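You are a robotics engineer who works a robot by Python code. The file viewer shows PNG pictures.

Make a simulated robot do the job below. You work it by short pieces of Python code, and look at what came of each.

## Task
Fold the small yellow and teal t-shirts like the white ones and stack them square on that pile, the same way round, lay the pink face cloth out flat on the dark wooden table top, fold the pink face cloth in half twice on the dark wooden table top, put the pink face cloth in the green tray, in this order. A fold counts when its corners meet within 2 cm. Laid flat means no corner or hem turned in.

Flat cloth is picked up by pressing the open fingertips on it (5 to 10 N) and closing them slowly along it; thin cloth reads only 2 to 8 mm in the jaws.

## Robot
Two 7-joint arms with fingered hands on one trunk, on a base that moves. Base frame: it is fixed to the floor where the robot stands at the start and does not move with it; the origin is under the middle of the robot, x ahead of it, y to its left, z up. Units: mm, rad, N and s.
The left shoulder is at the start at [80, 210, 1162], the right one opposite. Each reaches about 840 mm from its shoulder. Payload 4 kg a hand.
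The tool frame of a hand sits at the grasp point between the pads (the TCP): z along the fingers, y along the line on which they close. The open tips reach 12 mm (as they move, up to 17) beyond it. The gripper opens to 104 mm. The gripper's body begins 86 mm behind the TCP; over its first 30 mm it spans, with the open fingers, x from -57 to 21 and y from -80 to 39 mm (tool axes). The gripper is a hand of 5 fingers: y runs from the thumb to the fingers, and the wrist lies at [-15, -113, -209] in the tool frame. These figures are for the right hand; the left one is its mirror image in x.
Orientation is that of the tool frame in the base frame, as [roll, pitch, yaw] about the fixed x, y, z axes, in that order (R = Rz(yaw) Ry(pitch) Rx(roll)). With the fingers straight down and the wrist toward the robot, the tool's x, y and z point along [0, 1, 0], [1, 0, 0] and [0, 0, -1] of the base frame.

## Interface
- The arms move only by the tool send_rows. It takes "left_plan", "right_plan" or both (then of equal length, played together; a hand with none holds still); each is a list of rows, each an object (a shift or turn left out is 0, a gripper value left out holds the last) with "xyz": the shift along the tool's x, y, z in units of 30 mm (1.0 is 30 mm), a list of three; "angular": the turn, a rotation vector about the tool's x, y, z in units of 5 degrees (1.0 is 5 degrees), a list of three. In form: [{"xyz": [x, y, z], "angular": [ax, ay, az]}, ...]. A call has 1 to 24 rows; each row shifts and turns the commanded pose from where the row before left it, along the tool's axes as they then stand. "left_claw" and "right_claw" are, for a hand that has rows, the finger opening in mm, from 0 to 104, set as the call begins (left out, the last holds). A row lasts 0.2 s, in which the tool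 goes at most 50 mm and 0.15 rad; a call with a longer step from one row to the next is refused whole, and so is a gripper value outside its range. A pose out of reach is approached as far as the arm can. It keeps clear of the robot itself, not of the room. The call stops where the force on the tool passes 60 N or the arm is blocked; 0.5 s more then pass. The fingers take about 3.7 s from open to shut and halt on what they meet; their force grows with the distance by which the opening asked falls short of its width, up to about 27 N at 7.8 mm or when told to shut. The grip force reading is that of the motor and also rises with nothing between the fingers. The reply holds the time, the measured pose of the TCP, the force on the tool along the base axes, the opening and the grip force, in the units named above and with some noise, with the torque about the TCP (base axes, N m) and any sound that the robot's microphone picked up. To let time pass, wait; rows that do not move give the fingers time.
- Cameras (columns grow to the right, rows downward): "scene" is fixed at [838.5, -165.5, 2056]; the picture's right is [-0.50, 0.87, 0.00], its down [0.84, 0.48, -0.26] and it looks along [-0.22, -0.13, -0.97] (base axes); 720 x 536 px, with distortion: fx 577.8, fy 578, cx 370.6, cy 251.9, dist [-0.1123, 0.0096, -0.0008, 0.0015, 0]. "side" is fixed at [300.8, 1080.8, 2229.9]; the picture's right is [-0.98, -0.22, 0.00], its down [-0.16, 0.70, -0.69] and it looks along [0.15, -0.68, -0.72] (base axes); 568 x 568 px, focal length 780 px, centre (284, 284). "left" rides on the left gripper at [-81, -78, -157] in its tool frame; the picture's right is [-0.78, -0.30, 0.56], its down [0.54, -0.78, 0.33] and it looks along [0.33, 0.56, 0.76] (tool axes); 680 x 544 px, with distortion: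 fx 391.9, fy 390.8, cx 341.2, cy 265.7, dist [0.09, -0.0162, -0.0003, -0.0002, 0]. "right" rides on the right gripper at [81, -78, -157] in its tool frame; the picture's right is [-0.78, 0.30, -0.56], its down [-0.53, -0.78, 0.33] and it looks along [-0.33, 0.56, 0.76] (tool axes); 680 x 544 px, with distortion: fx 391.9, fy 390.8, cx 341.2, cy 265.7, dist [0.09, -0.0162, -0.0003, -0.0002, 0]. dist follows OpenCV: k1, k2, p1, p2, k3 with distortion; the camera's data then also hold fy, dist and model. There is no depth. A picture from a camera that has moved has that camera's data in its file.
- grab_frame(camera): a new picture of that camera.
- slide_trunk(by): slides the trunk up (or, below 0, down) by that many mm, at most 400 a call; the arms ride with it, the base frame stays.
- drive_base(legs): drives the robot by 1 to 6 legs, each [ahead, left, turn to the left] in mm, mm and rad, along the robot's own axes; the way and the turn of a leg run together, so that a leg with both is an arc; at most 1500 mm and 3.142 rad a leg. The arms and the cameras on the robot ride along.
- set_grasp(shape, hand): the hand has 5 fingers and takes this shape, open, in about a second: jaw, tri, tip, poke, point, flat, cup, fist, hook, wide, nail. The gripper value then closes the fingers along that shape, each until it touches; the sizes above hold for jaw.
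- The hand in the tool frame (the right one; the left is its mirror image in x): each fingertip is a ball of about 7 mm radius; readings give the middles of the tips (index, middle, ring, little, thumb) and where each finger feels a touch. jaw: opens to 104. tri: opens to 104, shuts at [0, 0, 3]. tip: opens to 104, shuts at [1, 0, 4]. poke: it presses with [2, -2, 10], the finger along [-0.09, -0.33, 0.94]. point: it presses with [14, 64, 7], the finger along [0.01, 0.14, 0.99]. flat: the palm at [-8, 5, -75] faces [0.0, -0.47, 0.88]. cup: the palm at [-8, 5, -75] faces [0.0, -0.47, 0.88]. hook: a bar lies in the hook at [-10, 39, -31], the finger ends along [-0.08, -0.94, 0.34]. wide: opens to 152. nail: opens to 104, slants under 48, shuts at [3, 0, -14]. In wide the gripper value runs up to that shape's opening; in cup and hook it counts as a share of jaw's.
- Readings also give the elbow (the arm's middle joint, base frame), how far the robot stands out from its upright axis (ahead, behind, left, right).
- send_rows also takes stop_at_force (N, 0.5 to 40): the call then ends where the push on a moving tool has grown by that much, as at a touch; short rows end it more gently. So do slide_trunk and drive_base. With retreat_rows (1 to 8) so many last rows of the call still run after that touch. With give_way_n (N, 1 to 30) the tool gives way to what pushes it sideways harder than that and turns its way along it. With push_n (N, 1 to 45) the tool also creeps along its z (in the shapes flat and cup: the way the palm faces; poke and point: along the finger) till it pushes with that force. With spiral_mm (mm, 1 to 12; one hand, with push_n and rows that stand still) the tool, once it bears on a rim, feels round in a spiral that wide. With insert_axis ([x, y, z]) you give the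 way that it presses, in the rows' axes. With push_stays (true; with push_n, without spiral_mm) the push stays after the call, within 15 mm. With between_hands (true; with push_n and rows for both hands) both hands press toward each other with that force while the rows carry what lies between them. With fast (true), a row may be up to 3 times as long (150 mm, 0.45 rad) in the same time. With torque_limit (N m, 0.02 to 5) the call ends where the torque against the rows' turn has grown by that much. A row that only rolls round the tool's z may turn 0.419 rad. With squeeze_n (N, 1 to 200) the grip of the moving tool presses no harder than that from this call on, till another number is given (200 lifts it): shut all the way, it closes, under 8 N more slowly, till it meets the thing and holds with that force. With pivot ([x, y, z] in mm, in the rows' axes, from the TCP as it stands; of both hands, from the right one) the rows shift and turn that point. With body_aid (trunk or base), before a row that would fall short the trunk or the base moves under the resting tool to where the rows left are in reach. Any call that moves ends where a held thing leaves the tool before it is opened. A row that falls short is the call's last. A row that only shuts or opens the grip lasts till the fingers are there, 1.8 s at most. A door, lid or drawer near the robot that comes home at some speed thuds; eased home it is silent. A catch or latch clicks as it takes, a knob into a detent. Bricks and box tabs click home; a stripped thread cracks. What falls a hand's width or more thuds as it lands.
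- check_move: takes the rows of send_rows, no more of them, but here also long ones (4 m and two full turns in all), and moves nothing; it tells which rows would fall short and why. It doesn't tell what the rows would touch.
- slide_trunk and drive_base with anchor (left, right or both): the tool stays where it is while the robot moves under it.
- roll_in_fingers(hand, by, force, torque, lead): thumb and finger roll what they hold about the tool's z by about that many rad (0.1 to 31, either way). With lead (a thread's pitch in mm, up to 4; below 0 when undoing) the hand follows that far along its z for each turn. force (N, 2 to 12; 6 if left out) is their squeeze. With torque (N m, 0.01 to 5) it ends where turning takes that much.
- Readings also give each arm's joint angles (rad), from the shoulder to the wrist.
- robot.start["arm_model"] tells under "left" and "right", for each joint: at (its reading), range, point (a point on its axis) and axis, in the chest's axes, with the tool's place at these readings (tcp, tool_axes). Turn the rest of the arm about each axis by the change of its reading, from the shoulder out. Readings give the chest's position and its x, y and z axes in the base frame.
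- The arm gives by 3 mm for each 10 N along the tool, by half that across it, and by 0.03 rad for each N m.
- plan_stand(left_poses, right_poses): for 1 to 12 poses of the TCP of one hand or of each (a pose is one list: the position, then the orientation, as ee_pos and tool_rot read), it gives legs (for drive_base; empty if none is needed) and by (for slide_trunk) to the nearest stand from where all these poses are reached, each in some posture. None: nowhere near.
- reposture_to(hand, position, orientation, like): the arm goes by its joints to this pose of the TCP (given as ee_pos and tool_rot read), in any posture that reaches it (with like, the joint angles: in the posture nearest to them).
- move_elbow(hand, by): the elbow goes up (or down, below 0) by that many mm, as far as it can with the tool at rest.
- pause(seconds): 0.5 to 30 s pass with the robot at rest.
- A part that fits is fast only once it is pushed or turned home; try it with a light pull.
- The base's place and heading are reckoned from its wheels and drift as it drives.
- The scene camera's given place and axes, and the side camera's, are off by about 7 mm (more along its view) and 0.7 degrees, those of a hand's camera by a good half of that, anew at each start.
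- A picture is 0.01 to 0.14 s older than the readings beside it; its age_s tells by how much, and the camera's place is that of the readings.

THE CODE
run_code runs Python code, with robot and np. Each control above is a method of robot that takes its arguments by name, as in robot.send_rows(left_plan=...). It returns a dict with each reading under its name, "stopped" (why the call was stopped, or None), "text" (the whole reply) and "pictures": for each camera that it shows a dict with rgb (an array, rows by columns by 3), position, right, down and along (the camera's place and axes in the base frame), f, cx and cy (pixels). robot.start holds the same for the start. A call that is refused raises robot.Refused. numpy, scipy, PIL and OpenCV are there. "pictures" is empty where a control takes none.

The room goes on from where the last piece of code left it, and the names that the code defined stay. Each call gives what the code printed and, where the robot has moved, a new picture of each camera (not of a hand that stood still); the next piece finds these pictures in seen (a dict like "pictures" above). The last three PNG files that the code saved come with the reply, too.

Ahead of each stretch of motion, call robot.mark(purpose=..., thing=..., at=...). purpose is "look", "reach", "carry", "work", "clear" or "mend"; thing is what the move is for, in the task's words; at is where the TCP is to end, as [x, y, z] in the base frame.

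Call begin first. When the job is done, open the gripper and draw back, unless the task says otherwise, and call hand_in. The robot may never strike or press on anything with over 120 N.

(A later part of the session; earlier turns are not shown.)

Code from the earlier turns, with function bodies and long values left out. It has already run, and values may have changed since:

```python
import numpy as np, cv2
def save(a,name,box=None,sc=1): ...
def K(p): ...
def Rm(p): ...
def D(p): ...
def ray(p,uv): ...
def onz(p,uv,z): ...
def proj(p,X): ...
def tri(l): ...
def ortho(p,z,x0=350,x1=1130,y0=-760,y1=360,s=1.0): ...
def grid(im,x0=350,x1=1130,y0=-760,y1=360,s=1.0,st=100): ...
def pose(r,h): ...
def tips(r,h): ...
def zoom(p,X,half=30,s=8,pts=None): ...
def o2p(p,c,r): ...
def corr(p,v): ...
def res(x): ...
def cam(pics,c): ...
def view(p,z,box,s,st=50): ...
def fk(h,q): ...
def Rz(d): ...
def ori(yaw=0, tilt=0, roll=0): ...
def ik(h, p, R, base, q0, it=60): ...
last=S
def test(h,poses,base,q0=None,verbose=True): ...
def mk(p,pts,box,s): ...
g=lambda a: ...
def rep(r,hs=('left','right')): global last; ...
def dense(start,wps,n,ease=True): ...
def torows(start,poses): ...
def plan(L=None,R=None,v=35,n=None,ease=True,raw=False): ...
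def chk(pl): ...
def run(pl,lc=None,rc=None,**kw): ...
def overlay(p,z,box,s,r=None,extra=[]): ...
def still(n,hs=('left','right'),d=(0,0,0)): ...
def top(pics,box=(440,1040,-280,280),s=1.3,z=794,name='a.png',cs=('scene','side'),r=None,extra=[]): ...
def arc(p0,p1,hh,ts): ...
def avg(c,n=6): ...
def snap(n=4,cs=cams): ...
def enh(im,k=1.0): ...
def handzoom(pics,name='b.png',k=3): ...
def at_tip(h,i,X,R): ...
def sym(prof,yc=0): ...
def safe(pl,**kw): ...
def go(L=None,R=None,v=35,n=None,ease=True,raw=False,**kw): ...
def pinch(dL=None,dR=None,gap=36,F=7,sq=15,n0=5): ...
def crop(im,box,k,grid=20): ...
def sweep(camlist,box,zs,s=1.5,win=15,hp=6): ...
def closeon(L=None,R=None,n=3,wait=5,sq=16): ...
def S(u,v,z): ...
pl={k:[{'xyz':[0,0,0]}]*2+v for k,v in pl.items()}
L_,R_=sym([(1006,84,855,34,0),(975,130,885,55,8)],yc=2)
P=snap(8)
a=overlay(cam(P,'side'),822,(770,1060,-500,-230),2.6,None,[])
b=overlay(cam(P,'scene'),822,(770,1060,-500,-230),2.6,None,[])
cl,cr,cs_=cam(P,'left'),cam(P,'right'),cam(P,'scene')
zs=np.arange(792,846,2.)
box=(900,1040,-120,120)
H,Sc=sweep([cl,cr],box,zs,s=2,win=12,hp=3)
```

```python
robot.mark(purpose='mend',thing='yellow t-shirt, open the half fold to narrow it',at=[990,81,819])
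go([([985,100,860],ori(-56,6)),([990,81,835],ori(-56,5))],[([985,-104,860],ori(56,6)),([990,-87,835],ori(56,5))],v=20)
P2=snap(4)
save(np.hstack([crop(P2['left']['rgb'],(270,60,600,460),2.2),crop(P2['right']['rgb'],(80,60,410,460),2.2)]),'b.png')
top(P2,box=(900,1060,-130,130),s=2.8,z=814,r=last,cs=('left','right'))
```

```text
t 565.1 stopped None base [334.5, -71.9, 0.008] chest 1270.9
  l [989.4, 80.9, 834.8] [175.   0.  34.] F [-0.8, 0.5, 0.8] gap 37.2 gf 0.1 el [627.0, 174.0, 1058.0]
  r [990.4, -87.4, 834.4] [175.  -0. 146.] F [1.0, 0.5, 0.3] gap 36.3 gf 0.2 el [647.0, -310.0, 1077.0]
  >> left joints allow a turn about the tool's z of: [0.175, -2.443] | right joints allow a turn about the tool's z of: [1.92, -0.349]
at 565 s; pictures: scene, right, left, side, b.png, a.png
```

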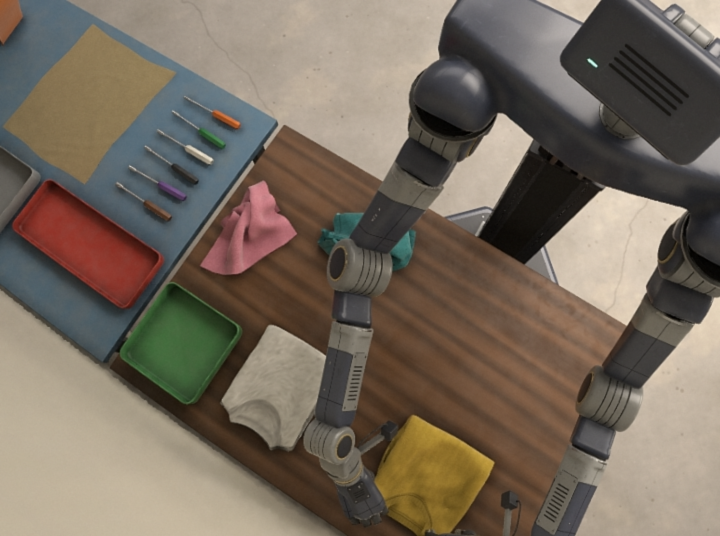

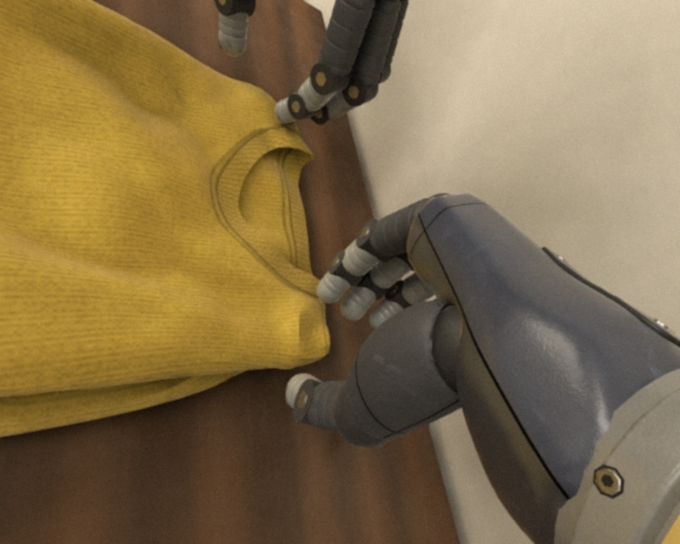

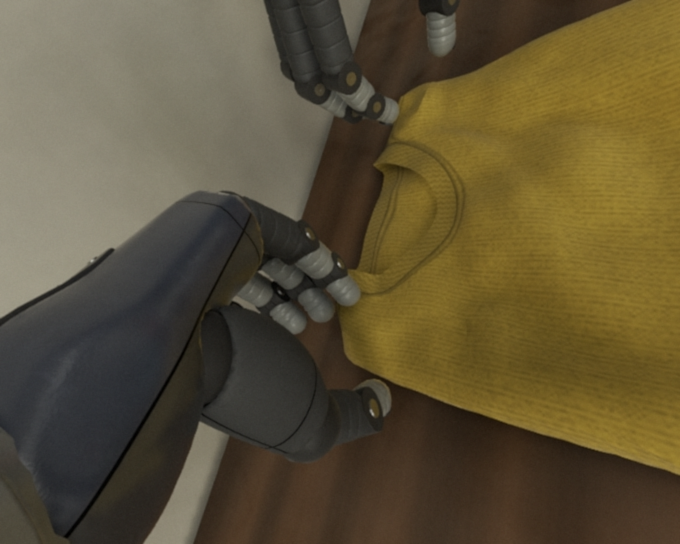

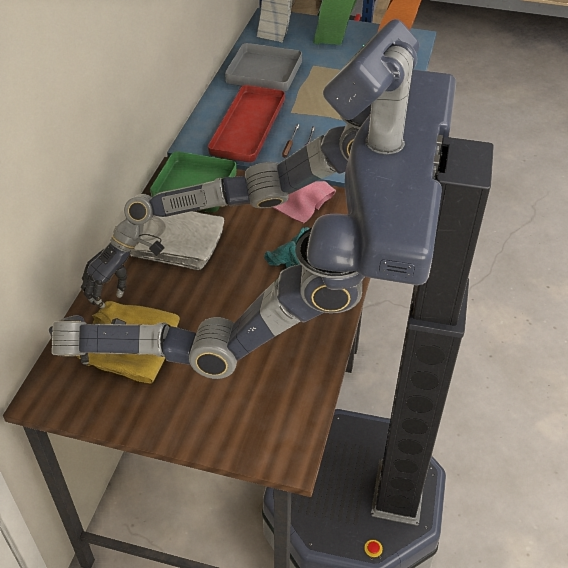

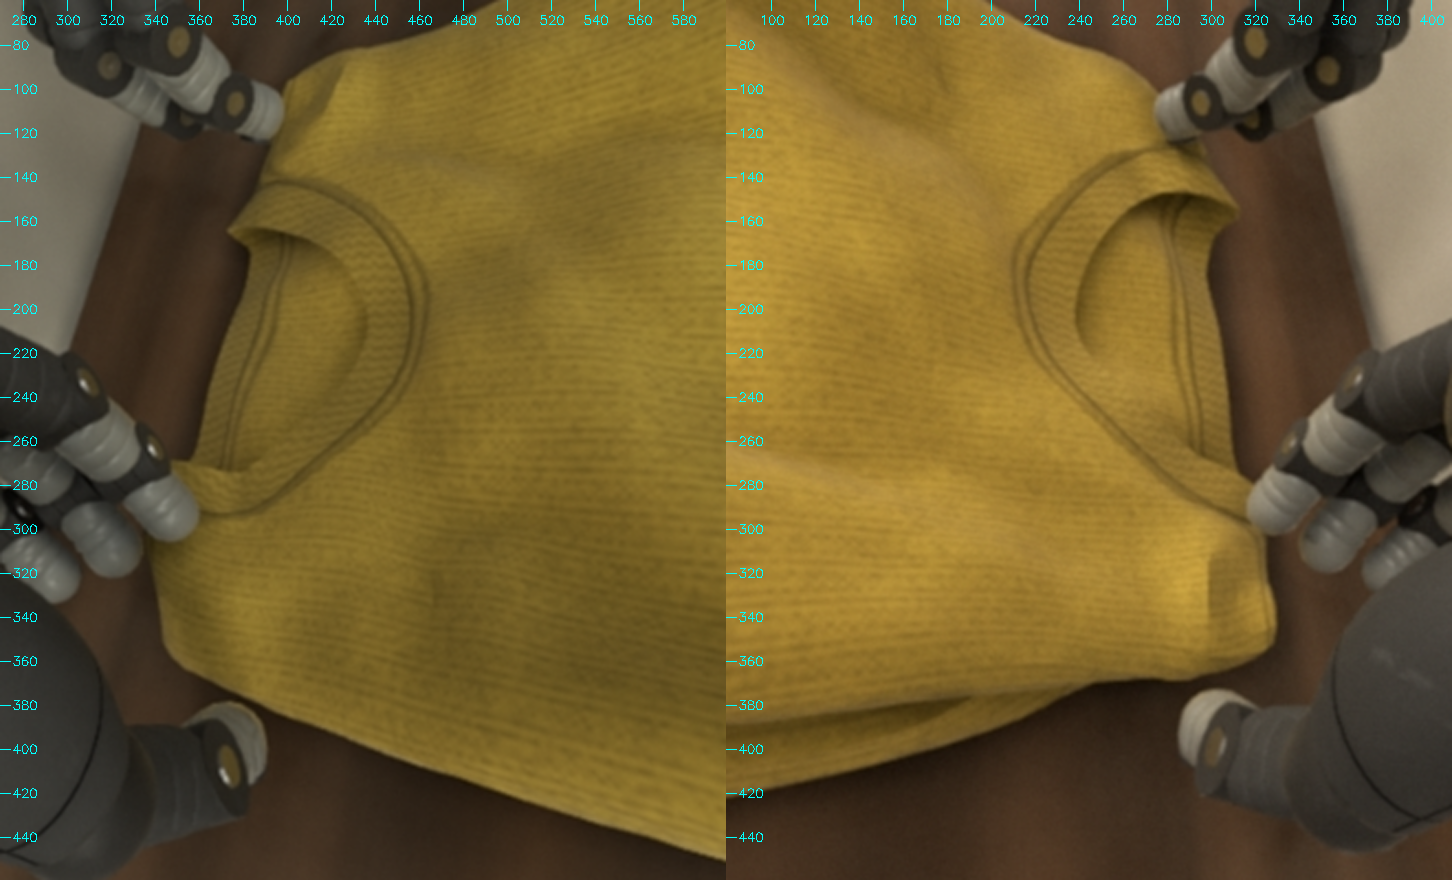

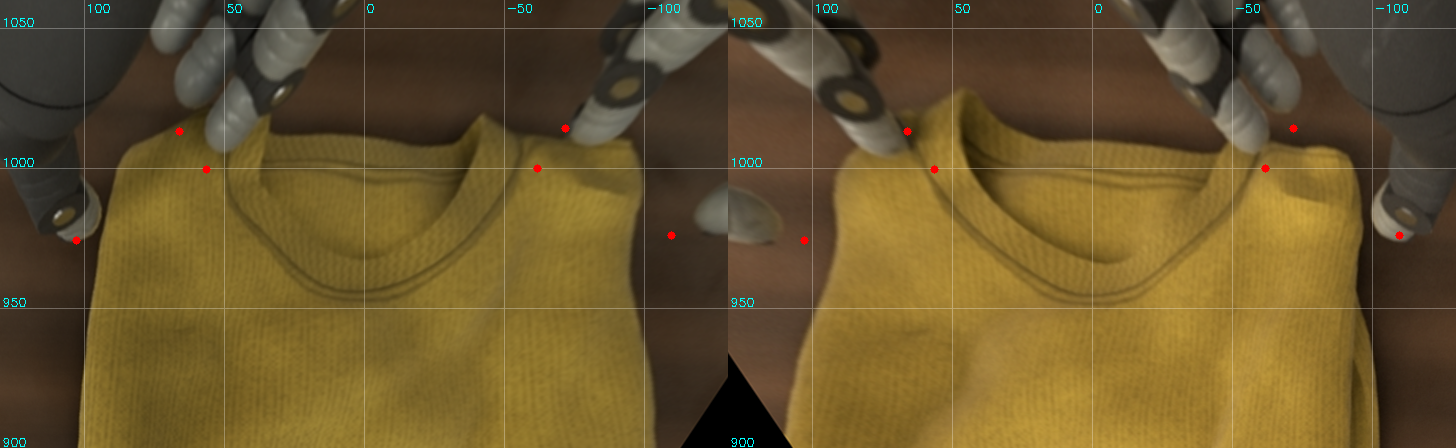

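```python
go([([989,82,817],ori(-56,5))],[([987,-87,817],ori(56,5))],v=10)
closeon(L=(1,-2,0),R=(1,2,0),n=4,wait=3,sq=20)
go([([982,79,840],ori(-50,5)),([962,78,872],ori(-45,5))],[([981,-83,840],ori(50,5)),([962,-80,872],ori(45,5))],v=18)
P2=snap(4)
print(last['left_fingertips'],last['right_fingertips'])
save(np.hstack([crop(P2['left']['rgb'],(270,60,600,460),2.2),crop(P2['right']['rgb'],(80,60,410,460),2.2)]),'b.png')
```

```text
t 566.0 stopped None base [334.5, -71.9, 0.008] chest 1270.9
  l [989.6, 82.8, 817.4] [175.  -0.  34.] F [0.4, 1.2, 1.1] gap 37.2 gf 0.1 el [629.0, 173.0, 1060.0]
  r [986.6, -86.7, 817.8] [175.   0. 146.] F [0.3, 0.6, -0.2] gap 36.3 gf 0.0 el [645.0, -305.0, 1074.0]
  >> left joints allow a turn about the tool's z of: [0.175, -2.269] | right joints allow a turn about the tool's z of: [1.92, -0.175]
t 569.1 stopped None base [334.5, -71.9, 0.008] chest 1270.9
  l [990.4, 80.4, 816.9] [175.  -0.  34.] F [-0.9, 1.3, 0.0] gap 0.0 gf 20.1 el [629.0, 172.0, 1061.0]
  r [987.6, -85.3, 817.4] [175.   0. 146.] F [0.1, 0.4, -0.6] gap 0.0 gf 19.6 el [646.0, -303.0, 1075.0]
  >> left_mean force: [-0.87, 1.54, 0.12] | right_mean force: [-0.15, 0.42, -0.63] | left joints allow a turn about the tool's z of: [0.175, -2.269] | right joints allow a turn about the tool's z of: [1.92, -0.175]
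left tips y [2.9, 1.6, 0.1, 3.0, -7.6]
right tips y [-1.4, 0.4, -0.6, 1.6, 1.5]
t 570.7 stopped None base [334.5, -71.9, 0.008] chest 1271.1
  l [962.0, 78.1, 872.5] [175.   0.  45.] F [-0.2, 0.1, -0.9] gap 0.0 gf 19.9 el [580.0, 173.0, 1021.0]
  r [962.0, -79.7, 871.9] [175.   0. 135.] F [0.4, 1.2, -2.1] gap 0.0 gf 3.1 el [618.0, -337.0, 1053.0]
  >> left joints allow a turn about the tool's z of: [0.873, -2.618] | right joints allow a turn about the tool's z of: [2.094, -0.873]
[[-7.8, 2.9, 3.3], [11.0, 2.2, 3.0], [26.9, 0.1, -0.8], [42.5, 3.0, -12.1], [1.5, -7.6, 4.8]] [[7.9, 1.0, 4.2], [-12.1, 2.2, 2.1], [-27.3, 3.8, 0.0], [-41.6, 4.9, -12.4], [-2.3, -0.1, 0.0]]
at 571 s; pictures: scene, right, left, side, b.png
```

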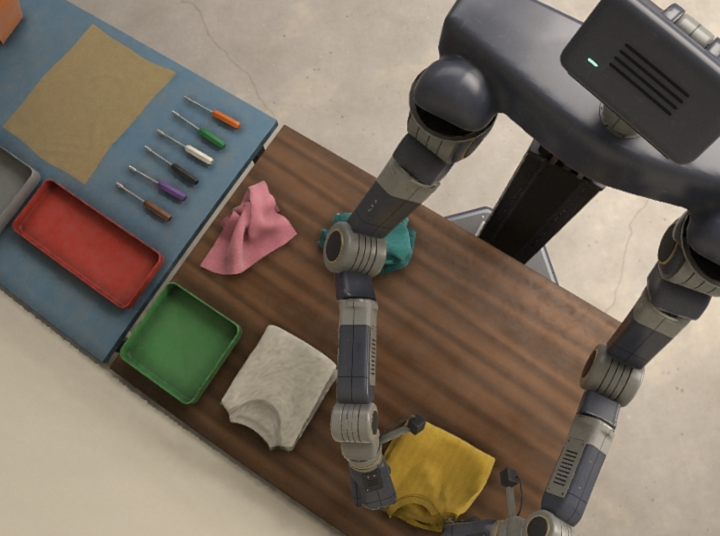

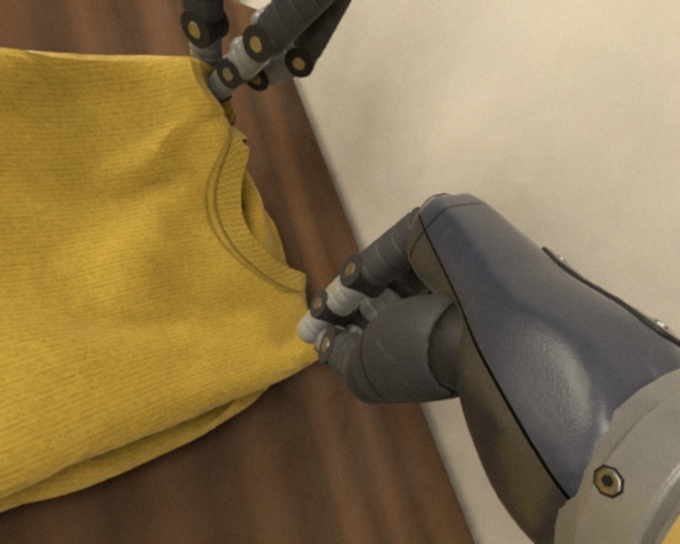

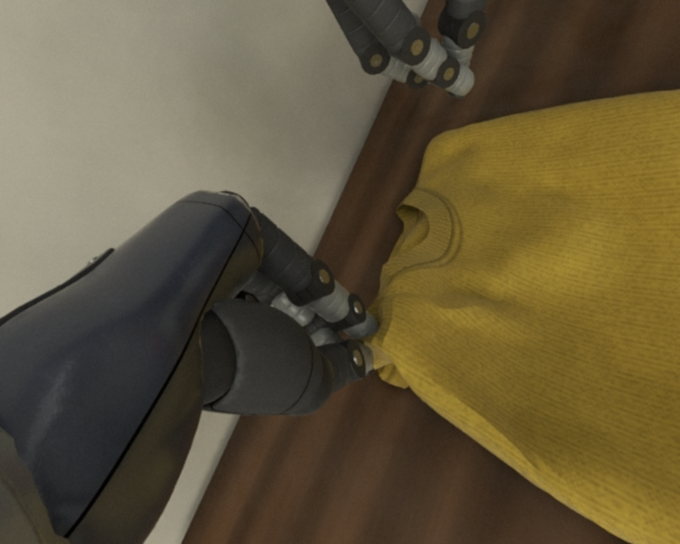

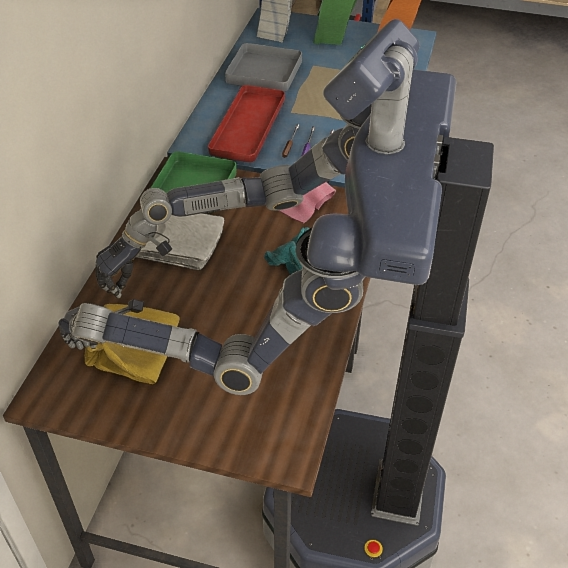

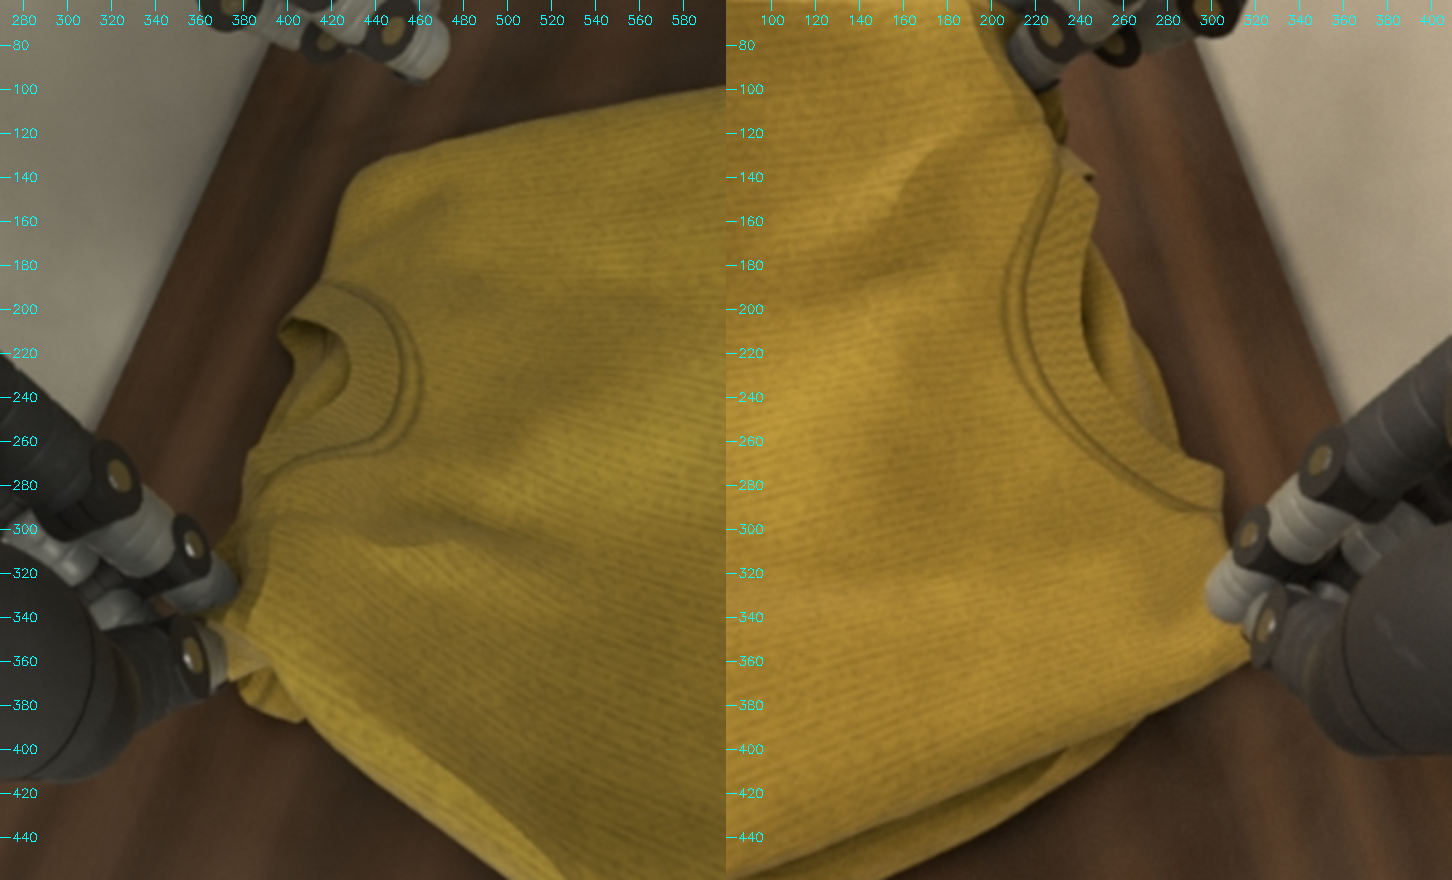

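```python
cl,cr,cs_=cam(P2,'left'),cam(P2,'right'),cam(P2,'scene')
print('R collar tip',tri([(cl,(396,208)),(cr,(305,273))]))
print('R collar base',tri([(cl,(416,187)),(cr,(305,292))]))
for z in (806,812,818): print(z,onz(cl,(434,138),z).round(0),onz(cl,(470,122),z).round(0),onz(cr,(318,360),z).round(0),onz(cr,(280,381),z).round(0))
save(np.hstack([overlay(c,812,(900,1050,-130,20),4,last,[]) for c in (cl,cr)]),'a.png')
```

```text
R collar tip (array([1015.4,  -27.3,  809. ]), [1.1, 1.1])
R collar base (array([1003. ,  -42.4,  814.5]), [0.5, 0.5])
806 [1010.  -90.  806.] [ 985. -101.  806.] [1000.  -88.  806.] [968. -91. 806.]
812 [1005.  -85.  812.] [981. -96. 812.] [996. -88. 812.] [965. -91. 812.]
818 [1001.  -80.  818.] [977. -90. 818.] [991. -88. 818.] [961. -91. 818.]
at 571 s; pictures: a.png
```

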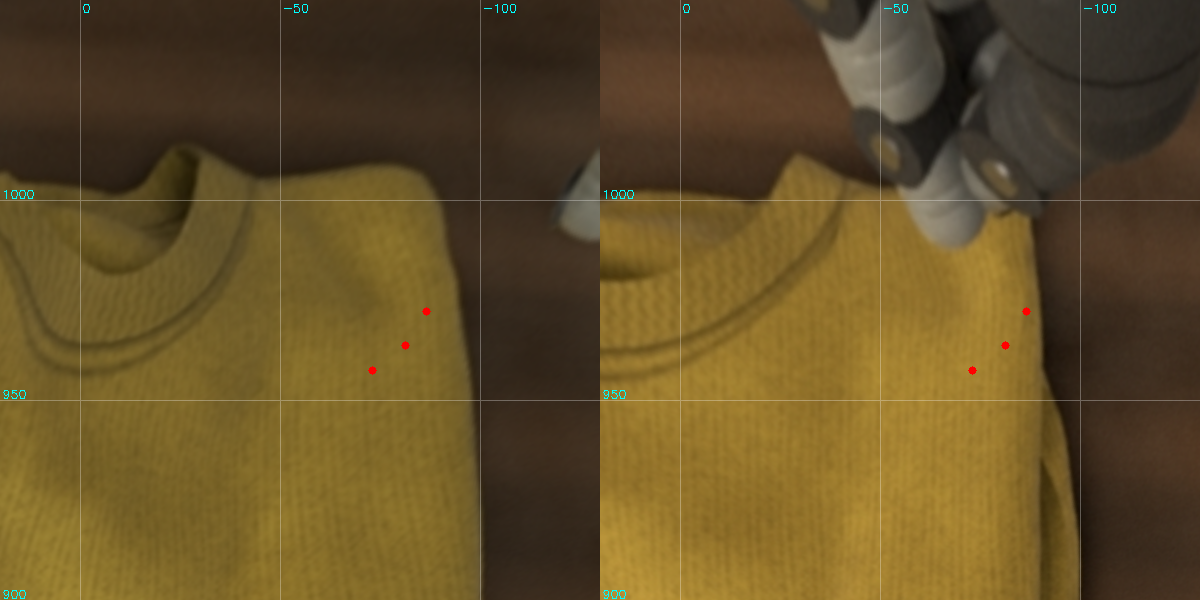

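```python
robot.mark(purpose='mend',thing='yellow t-shirt, right shoulder corner',at=[979,-82,813])
go(None,[([974,-84,845],ori(54,5)),([979,-84,828],ori(58,5)),([979,-84,813],ori(58,5))],n=8,rc=38)
closeon(R=(1,3,0),n=4,wait=3,sq=20)
go(None,[([975,-80,838],ori(50,5)),([958,-78,872],ori(45,5))],v=18)
P2=snap(4)
print(last['left_fingertips'],last['right_fingertips'])
save(np.hstack([crop(P2['left']['rgb'],(270,60,600,460),2.2),crop(P2['right']['rgb'],(80,60,410,460),2.2)]),'b.png')
```

```text
t 572.9 stopped None base [334.5, -71.9, 0.008] chest 1271.1
  r [979.2, -83.6, 813.6] [175.  -0. 148.] F [0.4, 1.1, -0.4] gap 35.4 gf 0.0 el [644.0, -306.0, 1073.0]
  >> right joints allow a turn about the tool's z of: [1.92, -0.175]
t 576.0 stopped None base [334.5, -71.9, 0.008] chest 1271.1
  r [980.1, -81.4, 813.6] [175.  -0. 148.] F [-0.1, 0.3, 0.3] gap 0.0 gf 20.0 el [645.0, -304.0, 1074.0]
  >> left_mean force: [-0.83, 1.66, -1.44] | right_mean force: [-0.14, -0.06, 0.48] | right joints allow a turn about the tool's z of: [1.92, -0.175]
right tips y [5.1, 0.7, 0.3, 0.8, -5.2]
t 577.7 stopped None base [334.5, -71.9, 0.008] chest 1270.9
  r [958.0, -77.8, 871.3] [175.   0. 135.] F [0.5, -0.5, -1.2] gap 0.0 gf 20.3 el [616.0, -340.0, 1052.0]
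  >> right joints allow a turn about the tool's z of: [2.094, -0.873]
[[-7.8, 2.9, 3.3], [11.0, 2.2, 3.0], [26.9, 0.1, -0.8], [42.5, 3.0, -12.1], [1.5, -7.6, 4.8]] [[8.2, 5.1, 4.8], [-10.6, 0.7, 4.1], [-26.8, 0.3, 0.1], [-43.9, 0.8, -12.3], [-0.5, -5.4, 3.4]]
at 578 s; pictures: scene, right, side, b.png
```

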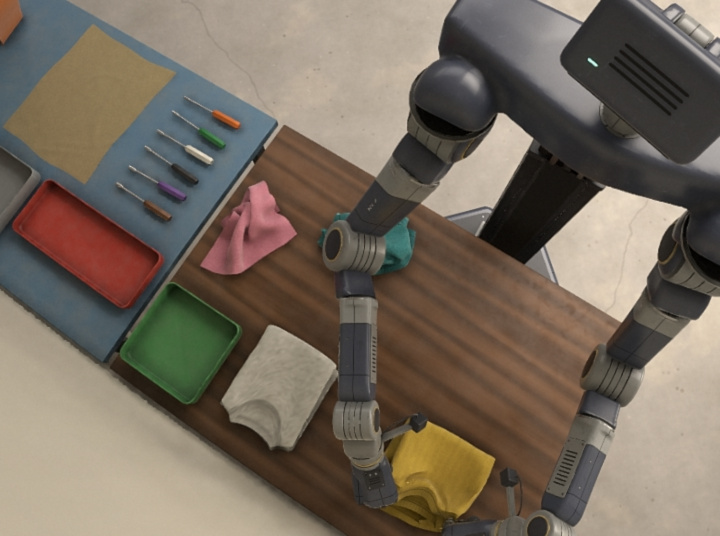

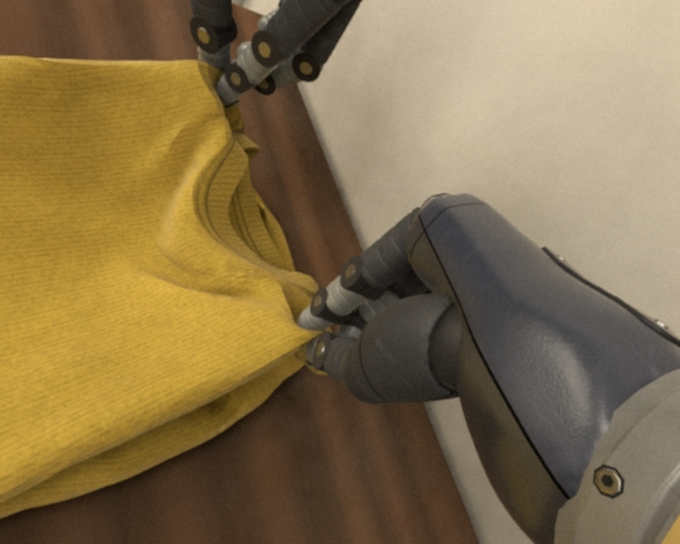

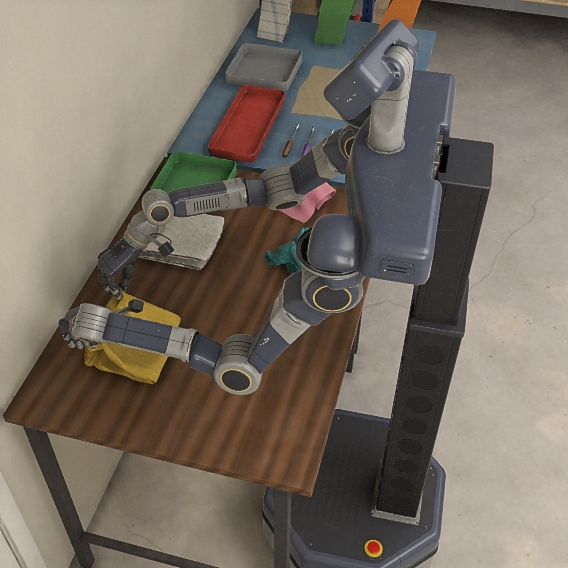

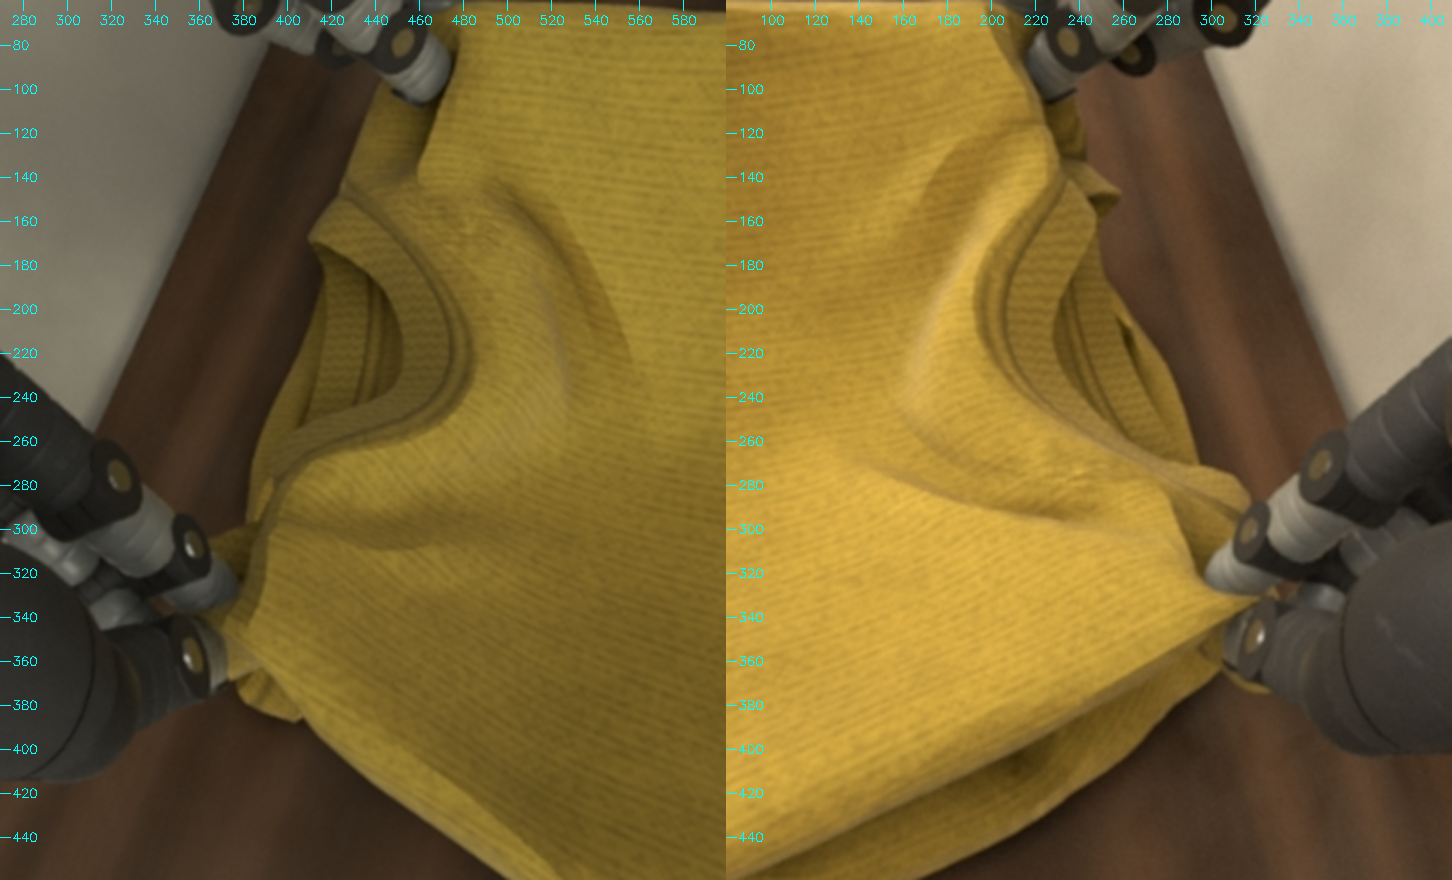

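```python
robot.mark(purpose='mend',thing='yellow t-shirt, open the half fold to narrow it',at=[632,76,818])
prof=[(925,77,918,45,7),(870,77,950,45,11),(810,77,960,45,15),(750,77,945,45,19),(695,77,905,45,22),(655,77,858,45,24),(634,77,820,45,25)]
L_,R_=sym(prof,yc=1)
R_=[(np.array(p)+[8*min(1,i/4),0,0],R) for i,(p,R) in enumerate(R_)]
pl=plan(L_,R_,v=26); c=chk(pl)
if 'every row' in c['text']:
    run(pl)
    P=snap(4)
    print(last['left_fingertips'],last['right_fingertips'])
    top(P,box=(560,1060,-200,200),s=1.7,z=804,r=last)
```

```text
check 22 rows: every row is in reach
left fingertips at the last pose, as now bent (base frame): [[631.0, 69.0, 816.0], [644.0, 84.0, 817.0], [653.0, 97.0, 819.0], [662.0, 111.0, 831.0], [631.0, 83.0, 812.0]]
right fingertips at the last pose, as now bent (base frame): [[641.0, -66.0, 818.0], [652.0, -82.0, 818.0], [661.0, -95.0, 821.0], [669.0, -109.0, 832.0], [640.0, -79.0, 816.0]]
t 583.7 stopped None base [334.5, -71.9, 0.008] chest 1271.0
  l [633.6, 77.9, 819.1] [155.  -0.  45.] F [-0.1, 0.5, -0.5] gap 0.0 gf 20.3 el [253.0, 78.0, 1027.0]
  r [642.2, -75.4, 821.2] [155.  -0. 135.] F [0.7, 0.9, -1.0] gap 0.0 gf 20.5 el [229.0, -252.0, 1040.0]
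  >> left joints allow a turn about the tool's z of: [1.745, 0.0] | right joints allow a turn about the tool's z of: [0.349, -3.142]
[[-7.8, 2.9, 3.3], [11.0, 2.2, 3.0], [26.9, 0.1, -0.8], [42.5, 3.0, -12.1], [0.4, -7.1, 4.1]] [[8.2, 5.1, 4.8], [-10.7, -0.1, 3.2], [-26.8, 0.3, 0.1], [-43.9, 0.8, -12.3], [-1.8, -3.1, 1.7]]
at 584 s; pictures: scene, right, left, side, a.png
```

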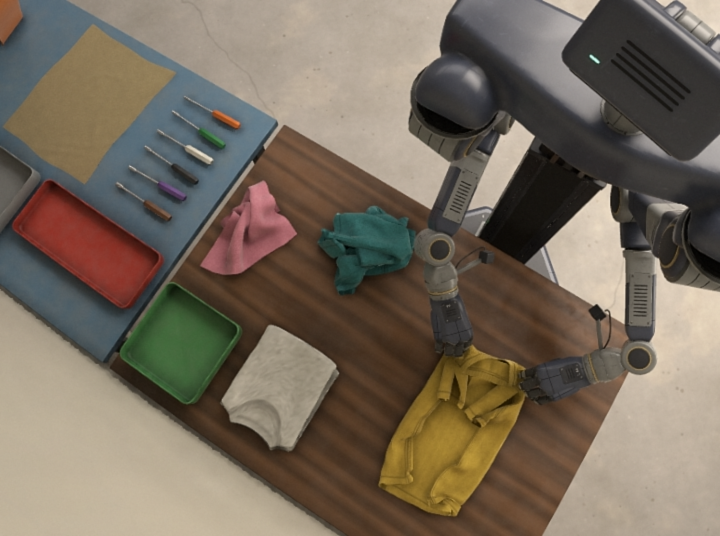

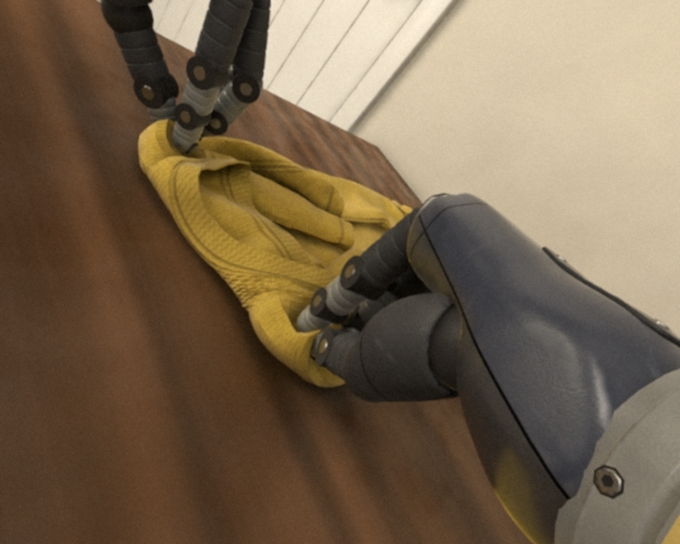

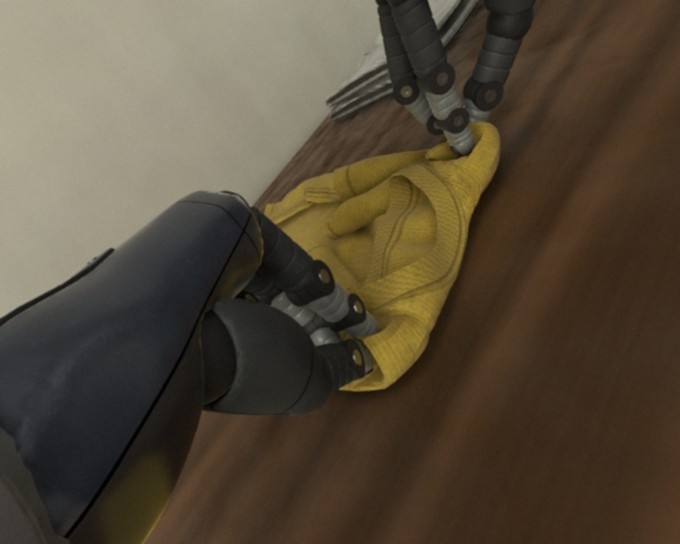

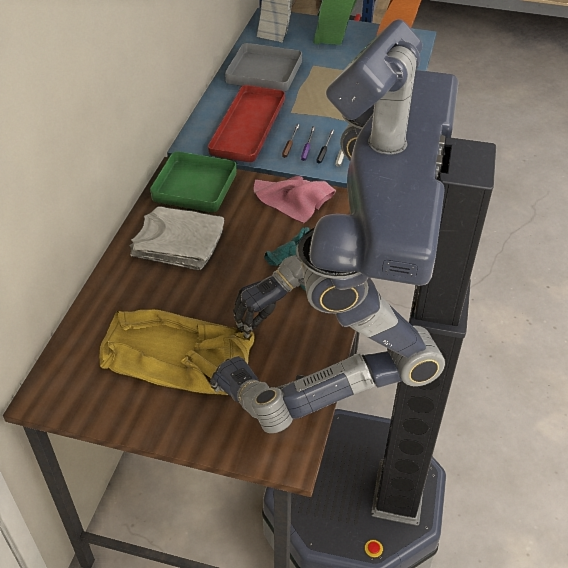

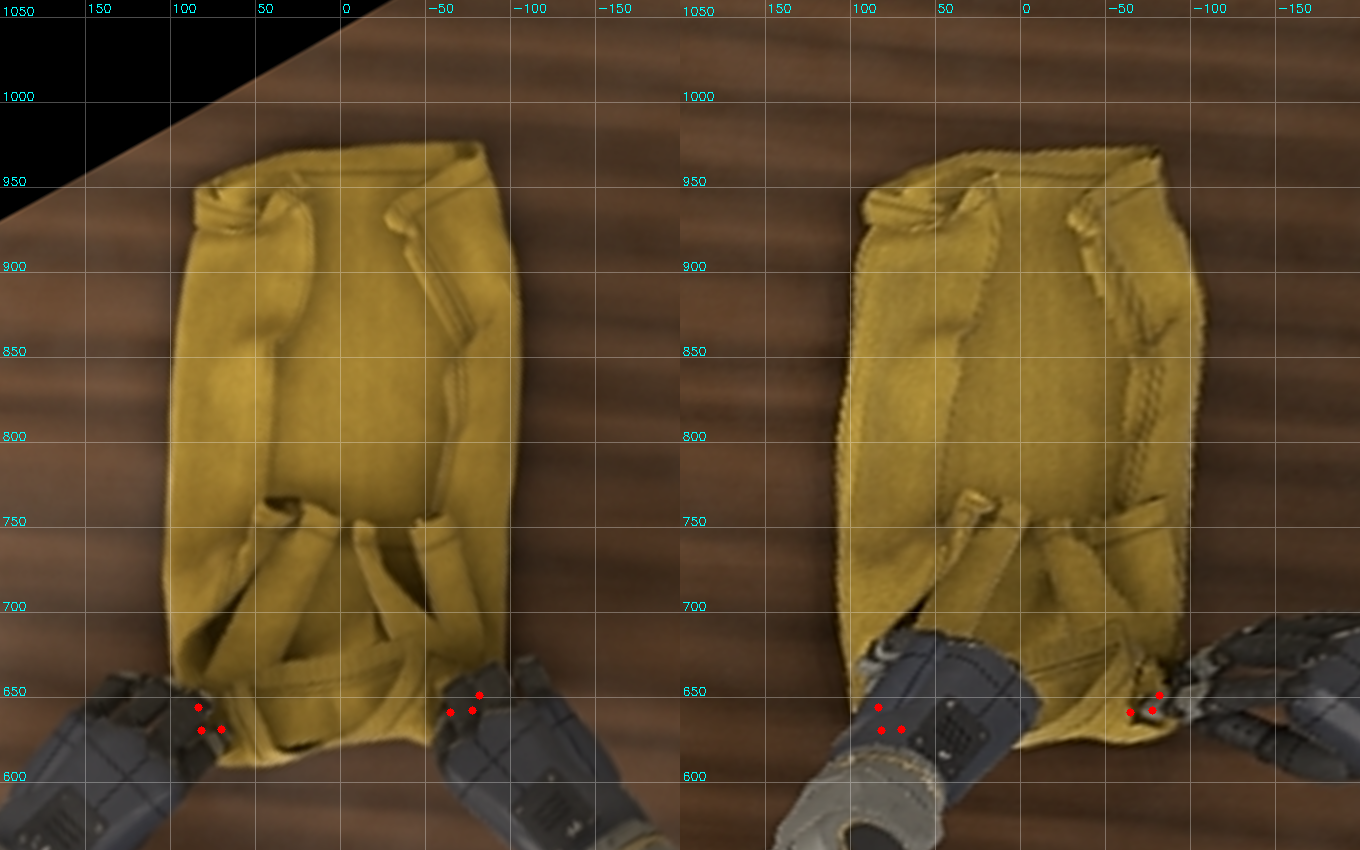

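```python
robot.mark(purpose='mend',thing='yellow t-shirt, straighten the collar end',at=[578,78,820])
rep(robot.drive_base(legs=[[-55,0,0]]))
P=snap(4)
print(last['left_fingertips'],last['right_fingertips'])
top(P,box=(500,1000,-200,200),s=1.7,z=804,r=last)
save(np.hstack([crop(P['left']['rgb'],(230,60,560,460),2.2),crop(P['right']['rgb'],(100,60,430,460),2.2)]),'b.png')
```

```text
t 585.3 stopped None base [284.5, -72.1, 0.004] chest 1271.0
  l [577.6, 77.8, 819.5] [155.  -0.  45.] F [0.6, 1.4, -1.0] gap 0.0 gf 20.6 el [199.0, 78.0, 1027.0]
  r [586.3, -76.1, 821.3] [155.   0. 135.] F [-1.2, 2.1, -2.1] gap 0.0 gf 19.7 el [175.0, -253.0, 1040.0]
[[-7.8, 2.9, 3.3], [11.0, 2.2, 3.0], [26.9, 0.1, -0.8], [42.5, 3.0, -12.1], [0.4, -7.1, 4.1]] [[8.2, 5.1, 4.8], [-10.7, -0.1, 3.2], [-26.8, 0.3, 0.1], [-43.9, 0.8, -12.3], [-1.8, -3.1, 1.7]]
at 586 s; pictures: scene, right, left, side, a.png, b.png
```

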